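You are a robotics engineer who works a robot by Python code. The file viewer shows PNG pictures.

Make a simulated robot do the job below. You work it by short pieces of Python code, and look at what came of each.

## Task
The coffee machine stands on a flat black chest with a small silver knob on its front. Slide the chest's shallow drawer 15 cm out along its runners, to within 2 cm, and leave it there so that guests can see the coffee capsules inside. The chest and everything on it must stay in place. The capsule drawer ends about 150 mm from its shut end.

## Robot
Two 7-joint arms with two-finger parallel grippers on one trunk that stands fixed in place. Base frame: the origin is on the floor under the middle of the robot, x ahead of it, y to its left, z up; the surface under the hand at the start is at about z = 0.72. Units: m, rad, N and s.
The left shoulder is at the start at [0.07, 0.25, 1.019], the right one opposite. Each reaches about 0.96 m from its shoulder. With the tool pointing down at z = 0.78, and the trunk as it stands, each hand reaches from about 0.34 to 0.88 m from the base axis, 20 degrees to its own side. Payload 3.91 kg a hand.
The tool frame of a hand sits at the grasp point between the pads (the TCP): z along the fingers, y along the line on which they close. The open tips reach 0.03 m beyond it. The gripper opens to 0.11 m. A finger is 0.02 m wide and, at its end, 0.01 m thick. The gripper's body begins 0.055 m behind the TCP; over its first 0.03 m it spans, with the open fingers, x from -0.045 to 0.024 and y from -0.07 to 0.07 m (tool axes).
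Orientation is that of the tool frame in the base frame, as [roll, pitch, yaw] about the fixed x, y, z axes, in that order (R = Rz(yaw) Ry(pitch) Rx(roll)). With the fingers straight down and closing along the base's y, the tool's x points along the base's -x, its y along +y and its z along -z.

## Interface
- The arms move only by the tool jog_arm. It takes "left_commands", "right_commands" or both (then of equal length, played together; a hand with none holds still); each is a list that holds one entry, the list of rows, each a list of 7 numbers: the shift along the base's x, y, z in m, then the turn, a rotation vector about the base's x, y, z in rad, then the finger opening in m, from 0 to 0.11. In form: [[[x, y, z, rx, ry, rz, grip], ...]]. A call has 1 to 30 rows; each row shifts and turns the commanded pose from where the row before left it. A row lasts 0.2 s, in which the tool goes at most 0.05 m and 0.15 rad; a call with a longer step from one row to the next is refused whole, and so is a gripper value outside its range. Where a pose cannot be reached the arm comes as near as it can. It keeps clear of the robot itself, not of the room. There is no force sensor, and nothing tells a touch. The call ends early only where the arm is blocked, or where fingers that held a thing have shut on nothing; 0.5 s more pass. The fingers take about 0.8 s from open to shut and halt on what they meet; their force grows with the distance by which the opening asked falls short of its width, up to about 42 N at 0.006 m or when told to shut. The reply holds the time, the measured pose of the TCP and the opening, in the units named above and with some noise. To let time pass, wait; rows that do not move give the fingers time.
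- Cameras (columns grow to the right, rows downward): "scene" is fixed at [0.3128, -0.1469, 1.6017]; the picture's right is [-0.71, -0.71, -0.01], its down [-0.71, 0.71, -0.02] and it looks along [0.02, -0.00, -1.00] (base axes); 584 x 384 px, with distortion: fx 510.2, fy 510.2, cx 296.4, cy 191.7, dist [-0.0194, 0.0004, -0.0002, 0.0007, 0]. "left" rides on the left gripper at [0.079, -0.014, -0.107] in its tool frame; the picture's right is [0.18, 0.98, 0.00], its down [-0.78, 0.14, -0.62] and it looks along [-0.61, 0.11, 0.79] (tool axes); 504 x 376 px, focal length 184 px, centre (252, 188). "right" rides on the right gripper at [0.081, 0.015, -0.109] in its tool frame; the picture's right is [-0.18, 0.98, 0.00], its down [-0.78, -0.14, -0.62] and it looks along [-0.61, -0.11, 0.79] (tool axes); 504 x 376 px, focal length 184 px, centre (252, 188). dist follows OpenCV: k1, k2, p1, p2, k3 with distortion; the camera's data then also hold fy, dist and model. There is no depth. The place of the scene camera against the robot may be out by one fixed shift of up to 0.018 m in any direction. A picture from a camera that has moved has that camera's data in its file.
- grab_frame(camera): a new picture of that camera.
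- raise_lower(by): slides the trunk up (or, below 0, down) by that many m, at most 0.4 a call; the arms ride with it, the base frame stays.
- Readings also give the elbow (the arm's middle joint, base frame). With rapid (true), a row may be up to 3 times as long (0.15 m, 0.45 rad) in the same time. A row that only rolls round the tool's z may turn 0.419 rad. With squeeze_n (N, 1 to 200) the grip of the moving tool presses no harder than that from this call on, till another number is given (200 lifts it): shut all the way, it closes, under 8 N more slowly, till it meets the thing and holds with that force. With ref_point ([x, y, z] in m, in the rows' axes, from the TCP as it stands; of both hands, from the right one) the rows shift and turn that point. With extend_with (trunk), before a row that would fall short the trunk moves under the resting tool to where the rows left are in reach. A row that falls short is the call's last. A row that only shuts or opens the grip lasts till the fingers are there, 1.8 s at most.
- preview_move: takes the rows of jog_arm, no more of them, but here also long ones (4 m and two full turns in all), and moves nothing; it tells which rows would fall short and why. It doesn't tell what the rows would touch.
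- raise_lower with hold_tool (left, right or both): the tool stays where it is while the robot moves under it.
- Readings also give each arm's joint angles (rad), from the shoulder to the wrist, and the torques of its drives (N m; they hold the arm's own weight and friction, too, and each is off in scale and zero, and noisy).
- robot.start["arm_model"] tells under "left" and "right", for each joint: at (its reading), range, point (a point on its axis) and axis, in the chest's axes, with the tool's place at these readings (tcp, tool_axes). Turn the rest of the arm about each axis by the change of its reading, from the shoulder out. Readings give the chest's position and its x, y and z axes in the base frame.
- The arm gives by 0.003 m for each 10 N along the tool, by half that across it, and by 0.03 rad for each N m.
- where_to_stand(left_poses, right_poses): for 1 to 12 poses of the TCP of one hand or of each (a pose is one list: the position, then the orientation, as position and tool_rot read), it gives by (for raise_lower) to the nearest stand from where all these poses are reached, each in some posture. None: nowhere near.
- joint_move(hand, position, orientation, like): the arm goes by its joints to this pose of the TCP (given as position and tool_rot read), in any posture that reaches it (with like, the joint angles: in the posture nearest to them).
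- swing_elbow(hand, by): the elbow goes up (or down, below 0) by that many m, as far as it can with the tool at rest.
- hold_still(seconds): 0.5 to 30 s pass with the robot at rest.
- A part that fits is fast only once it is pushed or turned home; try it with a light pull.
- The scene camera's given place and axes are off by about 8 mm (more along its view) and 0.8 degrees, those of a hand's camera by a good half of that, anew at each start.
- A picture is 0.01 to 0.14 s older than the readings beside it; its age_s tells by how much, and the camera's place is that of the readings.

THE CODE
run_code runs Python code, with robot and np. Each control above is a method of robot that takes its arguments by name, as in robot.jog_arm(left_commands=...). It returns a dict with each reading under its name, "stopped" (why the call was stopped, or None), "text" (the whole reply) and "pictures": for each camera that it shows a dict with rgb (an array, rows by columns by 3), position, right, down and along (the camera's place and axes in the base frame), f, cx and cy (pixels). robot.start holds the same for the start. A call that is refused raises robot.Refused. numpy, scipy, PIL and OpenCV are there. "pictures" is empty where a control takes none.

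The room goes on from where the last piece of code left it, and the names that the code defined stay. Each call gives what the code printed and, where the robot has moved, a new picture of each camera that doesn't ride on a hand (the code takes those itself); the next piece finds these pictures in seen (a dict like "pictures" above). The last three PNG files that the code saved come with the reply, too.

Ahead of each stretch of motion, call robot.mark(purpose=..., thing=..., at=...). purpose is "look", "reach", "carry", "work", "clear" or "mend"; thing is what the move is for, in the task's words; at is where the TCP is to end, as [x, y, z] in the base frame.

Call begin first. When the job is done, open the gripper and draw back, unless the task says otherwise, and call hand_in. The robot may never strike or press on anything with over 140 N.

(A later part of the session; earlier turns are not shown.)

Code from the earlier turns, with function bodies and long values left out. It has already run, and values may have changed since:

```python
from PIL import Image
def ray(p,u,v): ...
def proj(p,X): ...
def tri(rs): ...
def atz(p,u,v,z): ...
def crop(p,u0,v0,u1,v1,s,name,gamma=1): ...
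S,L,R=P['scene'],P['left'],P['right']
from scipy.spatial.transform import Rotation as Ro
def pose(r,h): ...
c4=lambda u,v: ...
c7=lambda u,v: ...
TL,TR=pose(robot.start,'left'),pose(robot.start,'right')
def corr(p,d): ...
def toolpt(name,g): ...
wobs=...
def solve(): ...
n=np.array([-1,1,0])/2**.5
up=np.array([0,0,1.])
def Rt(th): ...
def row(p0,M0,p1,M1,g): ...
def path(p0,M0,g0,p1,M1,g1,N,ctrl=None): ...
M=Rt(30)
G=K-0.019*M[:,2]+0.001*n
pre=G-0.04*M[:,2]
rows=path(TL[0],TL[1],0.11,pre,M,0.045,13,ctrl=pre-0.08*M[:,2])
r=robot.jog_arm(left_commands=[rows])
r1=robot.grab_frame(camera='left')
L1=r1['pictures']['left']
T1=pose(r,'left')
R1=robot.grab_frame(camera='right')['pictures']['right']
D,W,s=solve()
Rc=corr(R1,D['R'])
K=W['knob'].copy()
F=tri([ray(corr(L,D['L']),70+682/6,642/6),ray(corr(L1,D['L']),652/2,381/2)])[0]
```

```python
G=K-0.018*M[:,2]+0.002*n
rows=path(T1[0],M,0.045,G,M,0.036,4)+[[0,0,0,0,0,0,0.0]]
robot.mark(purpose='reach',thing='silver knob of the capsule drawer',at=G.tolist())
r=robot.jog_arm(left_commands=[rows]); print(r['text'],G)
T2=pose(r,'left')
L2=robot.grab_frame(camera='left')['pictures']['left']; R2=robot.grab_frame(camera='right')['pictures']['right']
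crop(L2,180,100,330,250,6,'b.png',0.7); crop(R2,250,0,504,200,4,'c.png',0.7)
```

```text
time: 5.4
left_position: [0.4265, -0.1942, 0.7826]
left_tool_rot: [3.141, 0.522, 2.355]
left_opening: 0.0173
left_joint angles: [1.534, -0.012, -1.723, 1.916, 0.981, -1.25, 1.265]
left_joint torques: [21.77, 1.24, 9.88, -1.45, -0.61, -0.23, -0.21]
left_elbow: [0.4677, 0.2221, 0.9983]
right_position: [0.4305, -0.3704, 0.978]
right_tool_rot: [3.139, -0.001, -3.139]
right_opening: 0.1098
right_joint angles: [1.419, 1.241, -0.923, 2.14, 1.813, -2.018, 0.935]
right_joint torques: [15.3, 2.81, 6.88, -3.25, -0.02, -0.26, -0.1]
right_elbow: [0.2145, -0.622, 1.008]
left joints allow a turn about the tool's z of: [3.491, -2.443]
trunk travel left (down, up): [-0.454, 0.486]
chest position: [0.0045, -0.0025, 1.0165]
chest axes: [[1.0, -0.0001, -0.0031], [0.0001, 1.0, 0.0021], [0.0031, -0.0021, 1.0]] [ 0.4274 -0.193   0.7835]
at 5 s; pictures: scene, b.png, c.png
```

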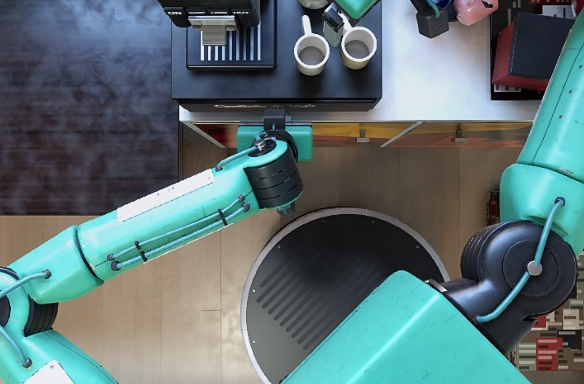

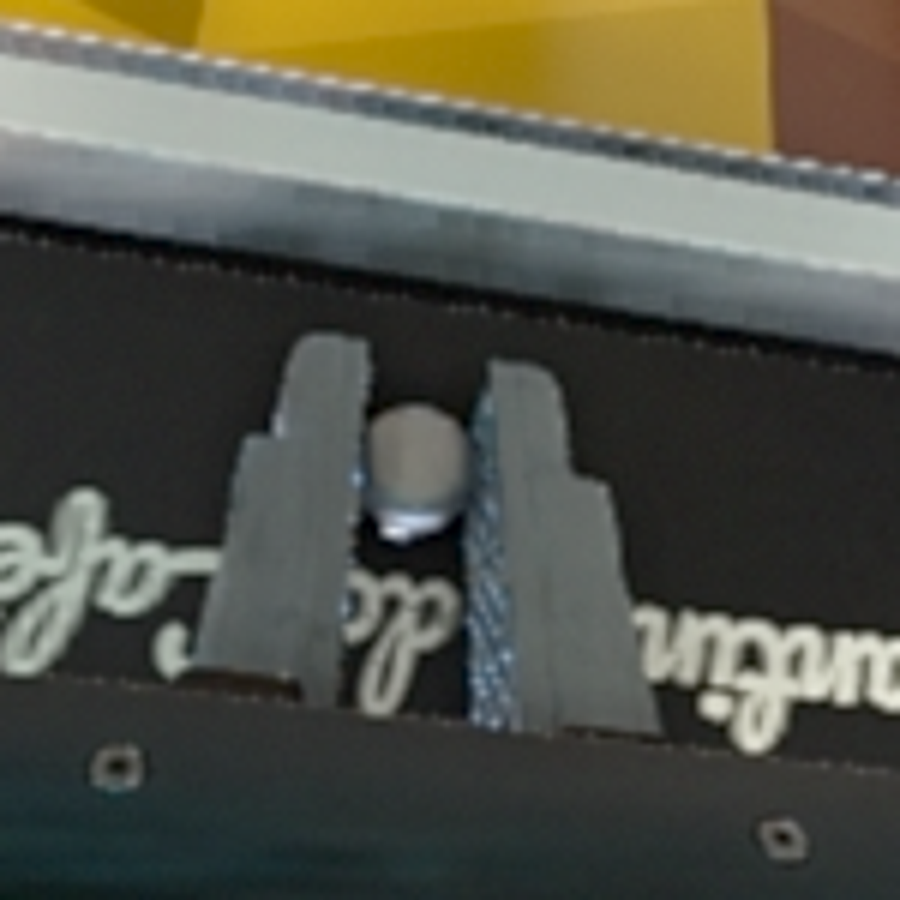

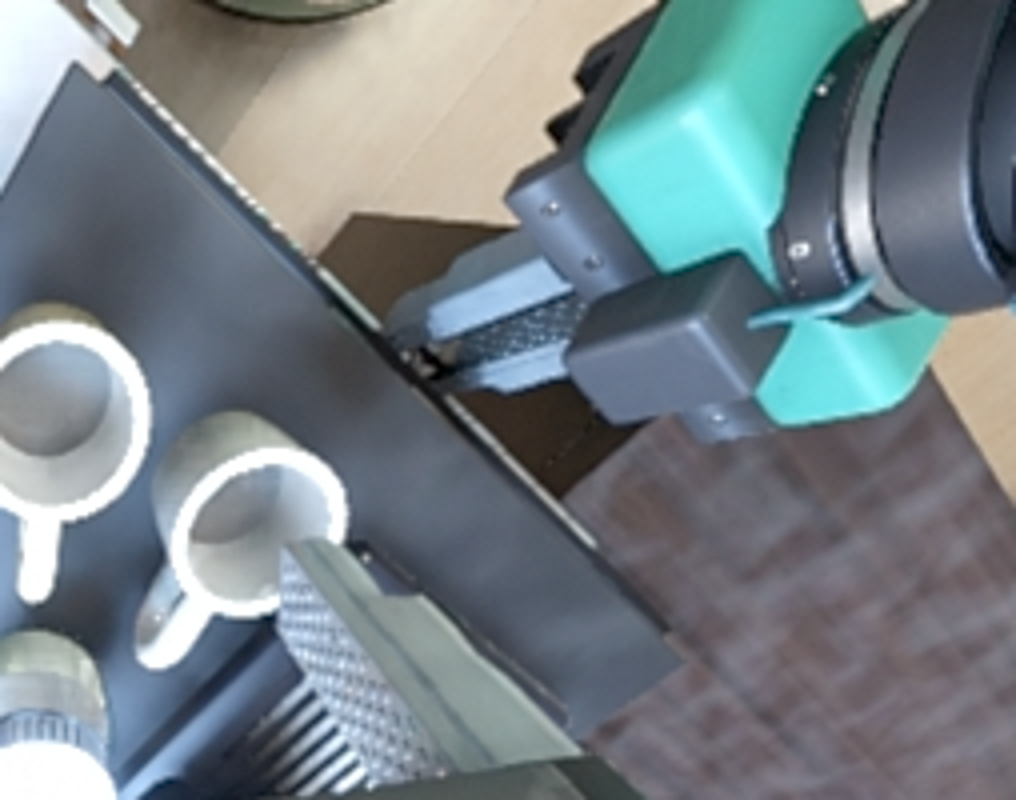

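```python
E=G+0.149*n
robot.mark(purpose='work',thing='capsule drawer',at=E.tolist())
r=robot.jog_arm(left_commands=[path(G,M,0,G+0.04*n,M,0,5)]); print(r['text'])
T3=pose(r,'left'); print((T3[0]-T2[0])@n)
L3=robot.grab_frame(camera='left')['pictures']['left']; R3=robot.grab_frame(camera='right')['pictures']['right']
crop(L3,180,100,330,250,6,'b.png',0.7); crop(R3,250,0,504,200,4,'c.png',0.7)
```

```text
time: 6.7
left_position: [0.3994, -0.1652, 0.7828]
left_tool_rot: [-3.141, 0.525, 2.357]
left_opening: 0.0173
left_joint angles: [1.545, 0.03, -1.74, 2.042, 0.951, -1.285, 1.347]
left_joint torques: [20.87, 1.06, 10.73, 0.32, -0.54, -0.21, -0.05]
left_elbow: [0.4705, 0.2408, 1.003]
right_position: [0.4308, -0.3702, 0.978]
right_tool_rot: [3.139, -0.001, -3.139]
right_opening: 0.1098
right_joint angles: [1.419, 1.241, -0.923, 2.14, 1.813, -2.018, 0.937]
right_joint torques: [14.41, 3.63, 6.8, -2.84, -0.09, -0.17, -0.17]
right_elbow: [0.2145, -0.622, 1.008]
left joints allow a turn about the tool's z of: [3.142, -2.443]
trunk travel left (down, up): [-0.454, 0.486]
chest position: [0.0049, -0.0025, 1.0163]
chest axes: [[1.0, 0.0001, -0.0035], [-0.0001, 1.0, 0.0022], [0.0035, -0.0022, 1.0]]
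0.03966869042456532
at 7 s; pictures: scene, b.png, c.png
```

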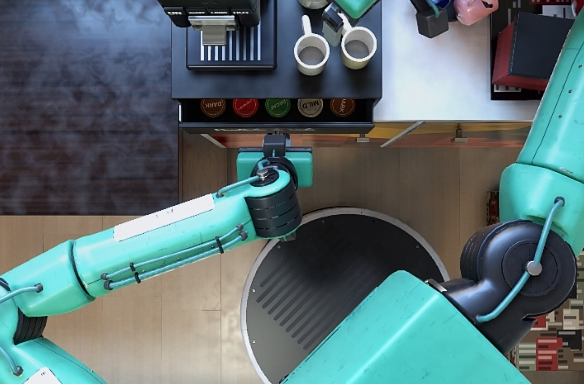

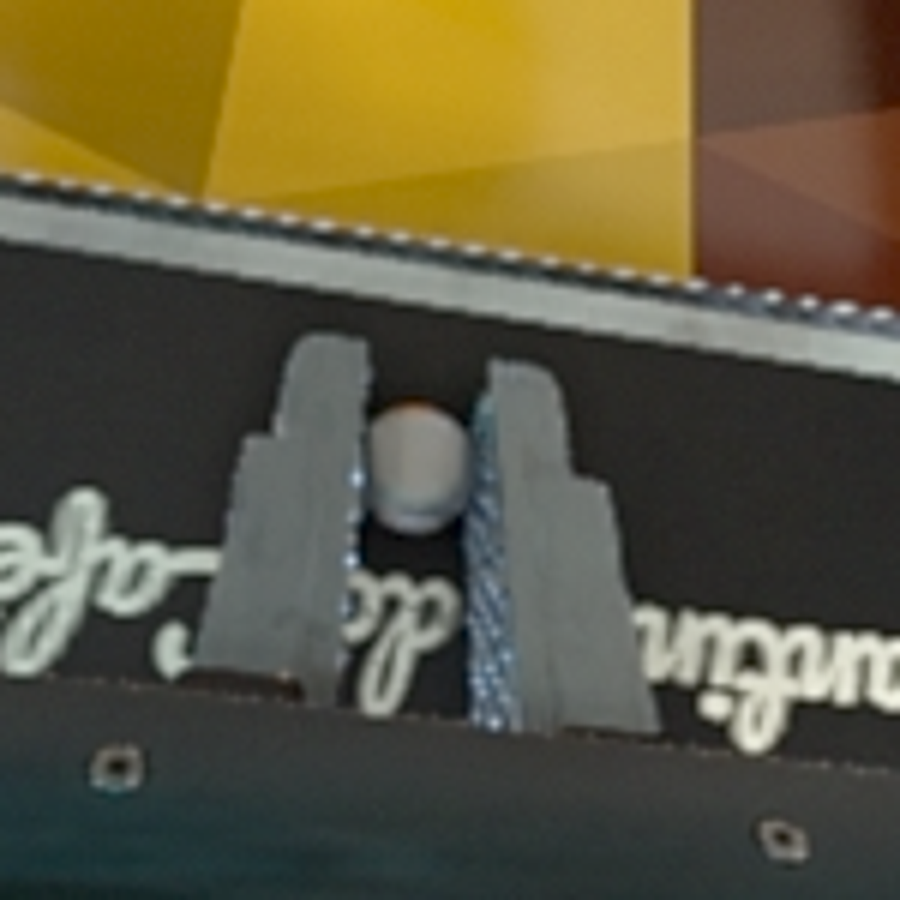

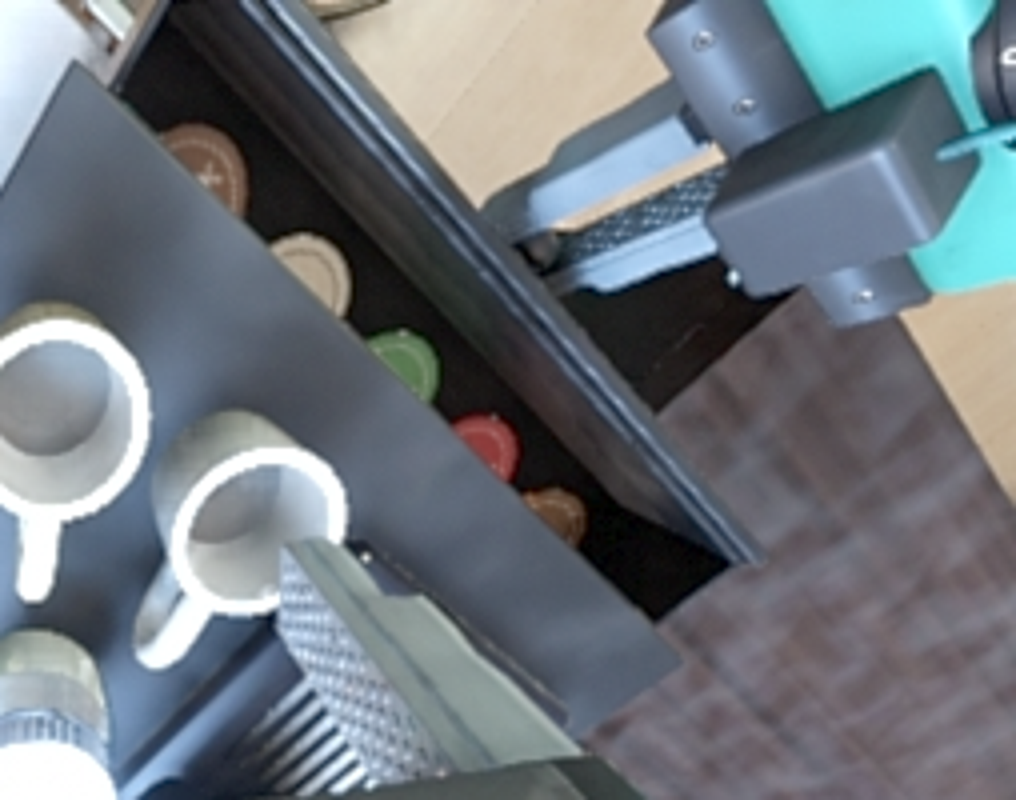

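```python
rows=path(G+0.04*n,M,0,E,M,0,10)
pv=robot.preview_move(left_commands=[rows])['text']; print(pv)
assert 'every row' in pv
robot.mark(purpose='work',thing='capsule drawer',at=E.tolist())
r=robot.jog_arm(left_commands=[rows]); print(r['text'])
T4=pose(r,'left'); print((T4[0]-T2[0])@n)
L4=robot.grab_frame(camera='left')['pictures']['left']; R4=robot.grab_frame(camera='right')['pictures']['right']
crop(L4,180,100,330,250,6,'b.png',0.7); crop(R4,250,0,504,200,4,'c.png',0.7)
```

```text
every row is in reach
time: 9.0
left_position: [0.3212, -0.0879, 0.7823]
left_tool_rot: [3.139, 0.524, 2.358]
left_opening: 0.0173
left_joint angles: [1.524, 0.115, -1.782, 2.358, 0.85, -1.422, 1.548]
left_joint torques: [18.66, 0.66, 8.27, 2.13, -0.18, 0.06, -0.27]
left_elbow: [0.4675, 0.276, 0.9966]
right_position: [0.4308, -0.3702, 0.9779]
right_tool_rot: [3.139, -0.001, -3.139]
right_opening: 0.1098
right_joint angles: [1.412, 1.244, -0.925, 2.143, 1.808, -2.011, 0.934]
right_joint torques: [14.89, 3.42, 7.18, -3.03, -0.05, -0.21, -0.13]
right_elbow: [0.2138, -0.6209, 1.008]
left joints allow a turn about the tool's z of: [2.967, -2.269]
trunk travel left (down, up): [-0.454, 0.486]
chest position: [0.0037, -0.0022, 1.0199]
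chest axes: [[1.0, 0.0, -0.0033], [0.0, 1.0, 0.0018], [0.0033, -0.0018, 1.0]]
0.14962379489907346
at 9 s; pictures: scene, b.png, c.png
```

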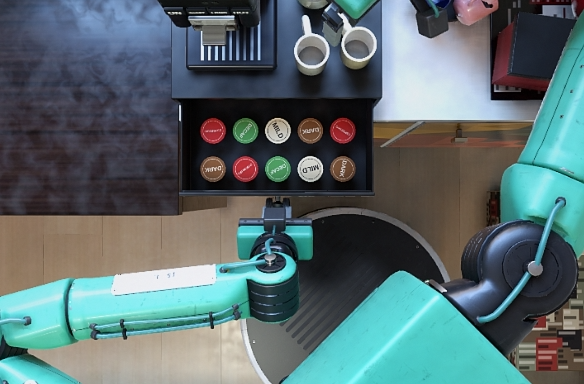

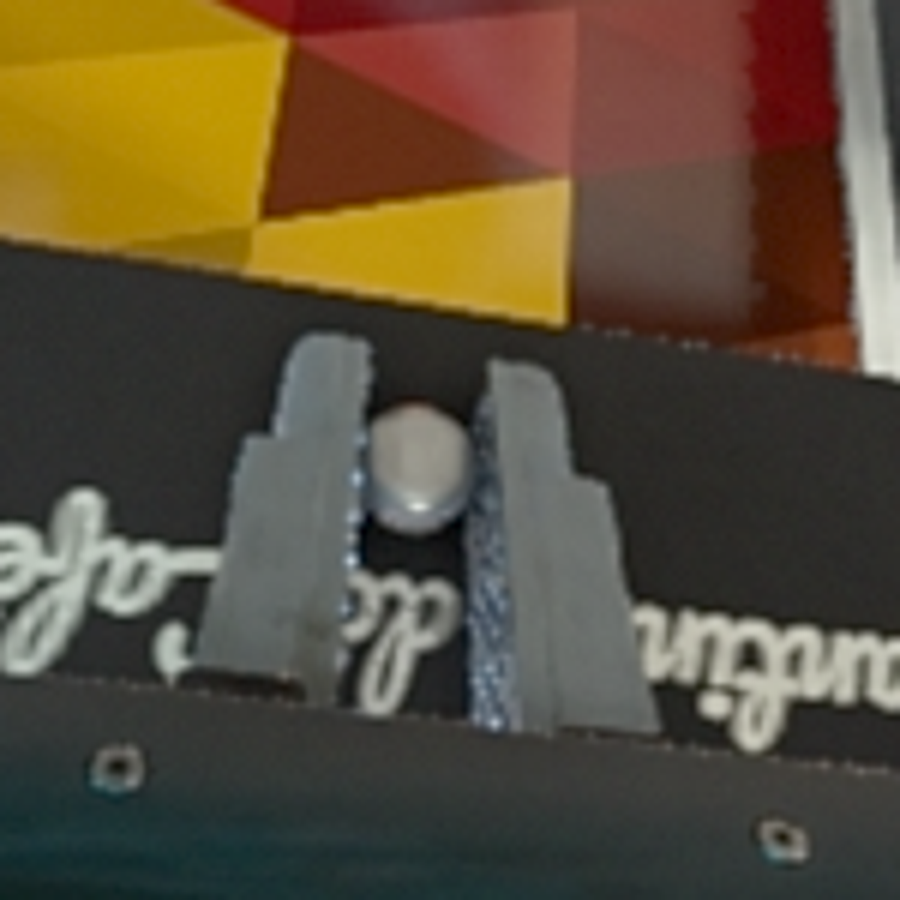

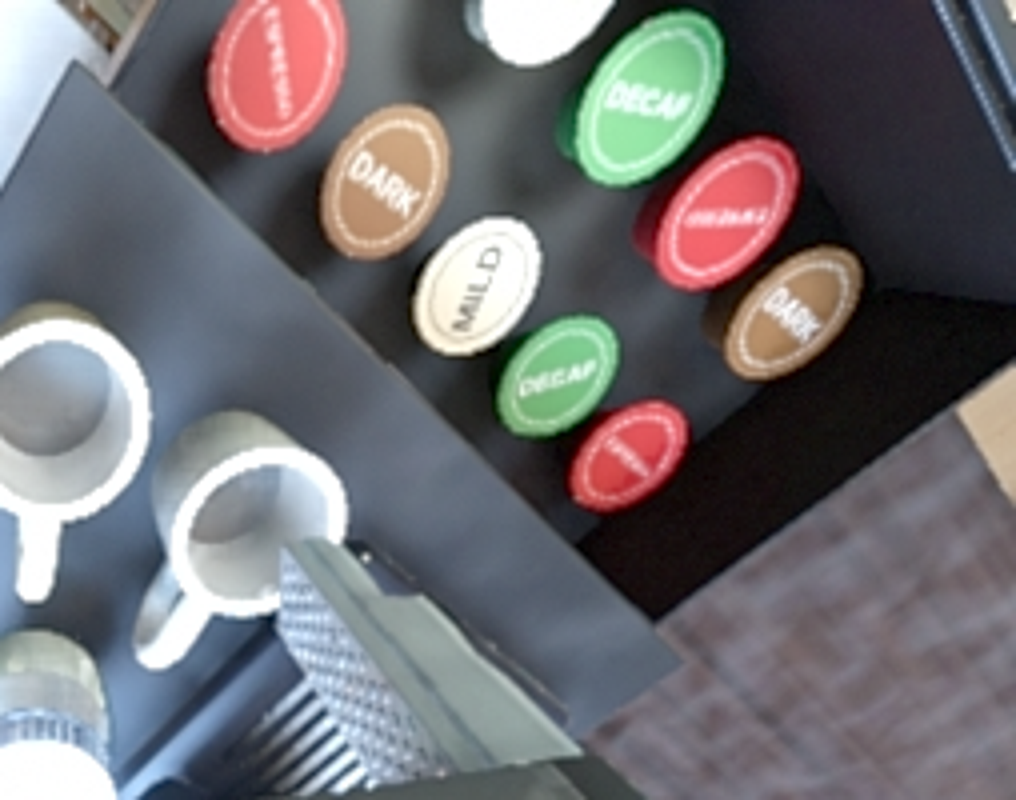

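```python
lat=np.array([1,1,0])/2**.5
opts=[]
for a,b,c,th in [(0.04,0.12,0.0,30),(0.04,0.12,0.04,30),(0.05,0.12,0.0,20),(0.05,0.12,0.04,20),(0.06,0.13,0.05,15)]:
    B=E+a*n+b*up+c*lat
    rows=[[0,0,0,0,0,0,0.045]]+path(E,M,0.045,B,Rt(th),0.07,7,ctrl=E-0.06*M[:,2])
    opts.append((B,rows)); print(a,b,c,th,robot.preview_move(left_commands=[rows])['text'])
```

```text
0.04 0.12 0.0 30 every row is in reach
0.04 0.12 0.04 30 every row is in reach
0.05 0.12 0.0 20 every row is in reach
0.05 0.12 0.04 20 every row is in reach
0.06 0.13 0.05 15 every row is in reach
at 9 s; pictures: scene
```

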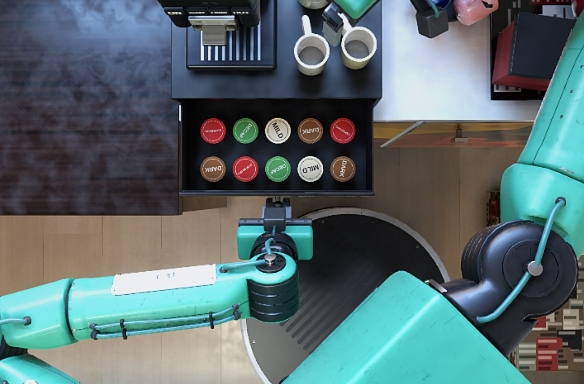

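```python
B=E+0.04*n+0.12*up+0.07*lat
rows=[[0,0,0,0,0,0,0.045]]+path(E,M,0.045,B,M,0.07,7,ctrl=E-0.06*M[:,2])
pv=robot.preview_move(left_commands=[rows])['text']; print(pv); assert 'every row' in pv
robot.mark(purpose='clear',thing='capsule drawer',at=B.tolist())
r=robot.jog_arm(left_commands=[rows]); print(r['text'])
S5=robot.grab_frame(camera='scene')['pictures']['scene']; L5=robot.grab_frame(camera='left')['pictures']['left']
crop(S5,160,0,400,230,4,'a.png',0.6); crop(L5,0,0,504,376,2,'b.png')
Image.fromarray(np.clip(3*np.abs(S5['rgb'].astype(int)-S['rgb']),0,255).astype(np.uint8)).save('c.png')
```

```text
every row is in reach
time: 11.2
left_position: [0.3417, -0.0108, 0.9021]
left_tool_rot: [-3.141, 0.521, 2.36]
left_opening: 0.0686
left_joint angles: [1.723, 0.398, -1.503, 2.498, 1.243, -1.414, 1.368]
left_joint torques: [17.78, -0.2, 7.2, -2.27, -0.4, 0.15, -0.05]
left_elbow: [0.4427, 0.3865, 1.0806]
right_position: [0.4307, -0.3701, 0.978]
right_tool_rot: [3.139, -0.001, -3.139]
right_opening: 0.1098
right_joint angles: [1.4, 1.244, -0.913, 2.142, 1.806, -2.014, 0.932]
right_joint torques: [14.87, 4.16, 7.07, -2.83, -0.01, -0.26, -0.15]
right_elbow: [0.2124, -0.6201, 1.0075]
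left joints allow a turn about the tool's z of: [6.283, -1.92]
trunk travel left (down, up): [-0.454, 0.486]
chest position: [0.0024, -0.0013, 1.0191]
chest axes: [[1.0, -0.0001, -0.003], [0.0001, 1.0, 0.0011], [0.003, -0.0011, 1.0]]
at 11 s; pictures: scene, a.png, b.png, c.png
```

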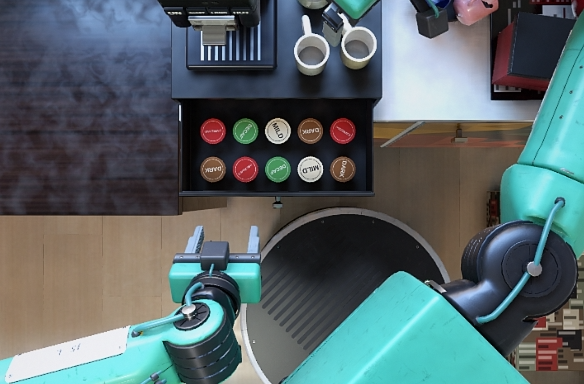

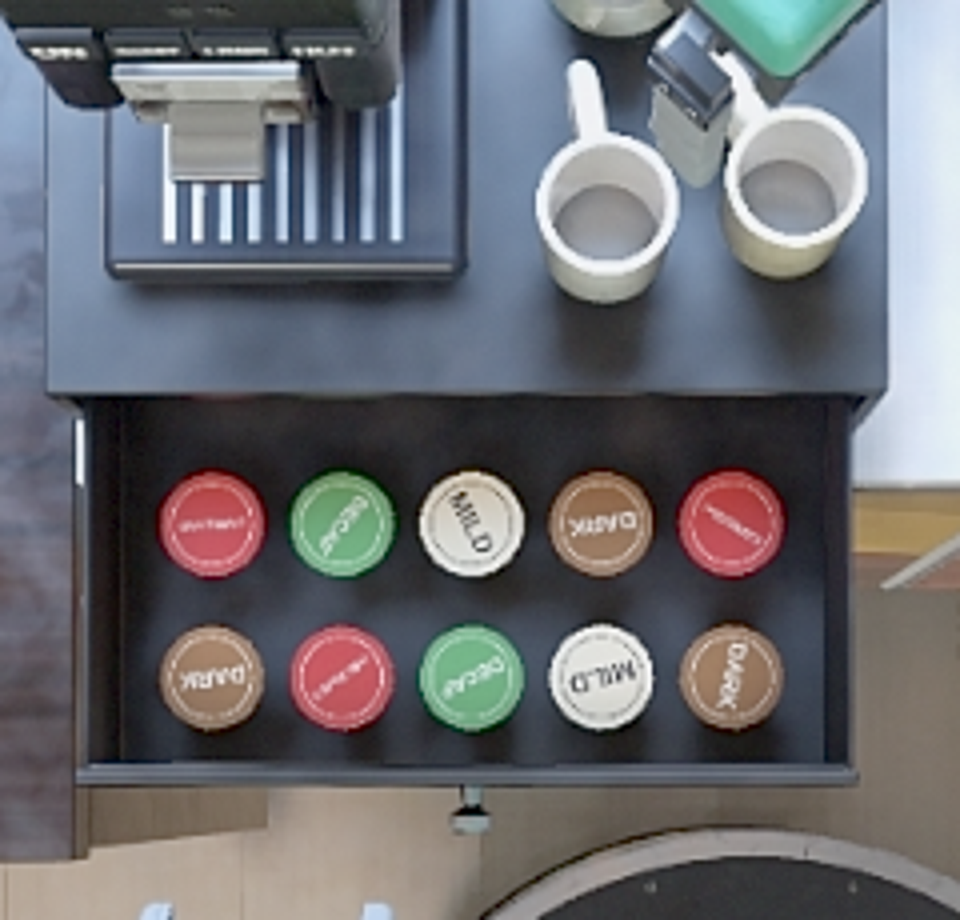

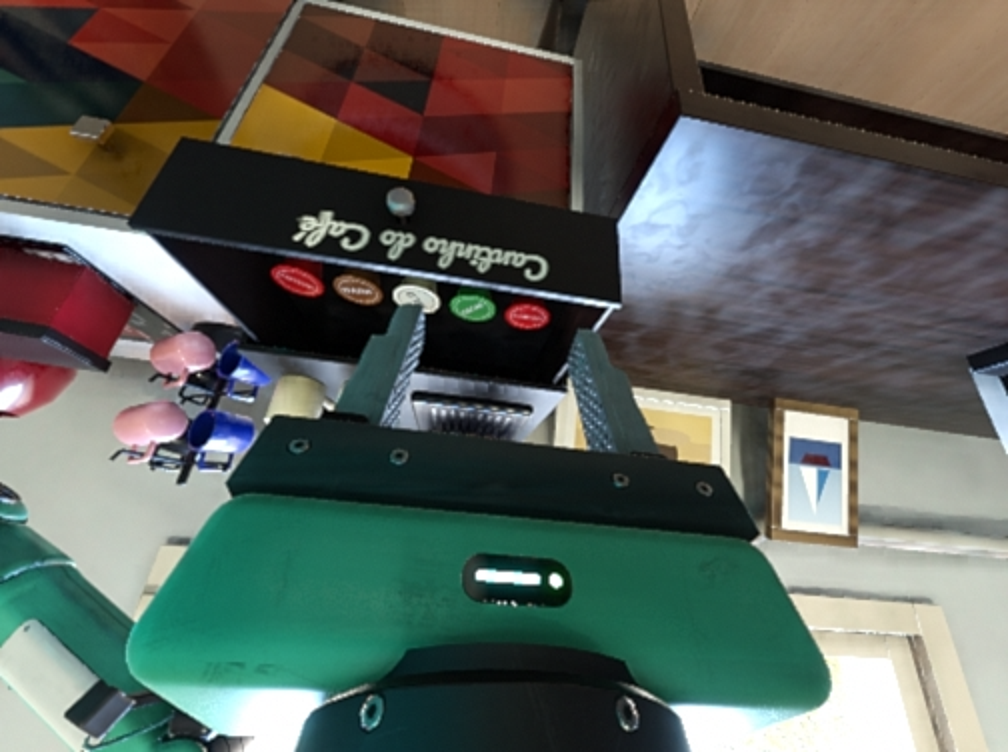

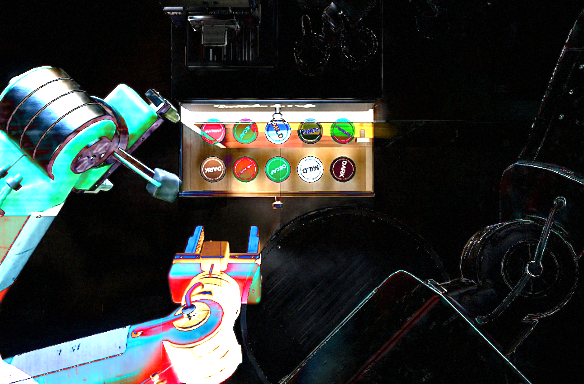

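```python
Sc=corr(S5,D['S'])
print('scene',(atz(Sc,160+471/4,822/4,K[2])-atz(Sc,277.5,116.2,K[2]))@n)
X,e=tri([ray(Sc,160+471/4,822/4),ray(corr(L5,D['L']),200,101)]); print(X,e,(X-K)@n)
print('gap from chest edge to back of drawer front',(atz(Sc,278,765/4,0.80)-atz(Sc,278,394/4,0.816))@n)
```

```text
scene 0.14951221824479785
[ 0.3299 -0.0962  0.7691] [np.float64(0.00020680160765696996), np.float64(0.00020680160765693768)] 0.14836515639334702
gap from chest edge to back of drawer front 0.1464276710745939
at 11 s; pictures: none, as the robot has not moved
```

Request:
hand_in()

```text
Handed in.
```

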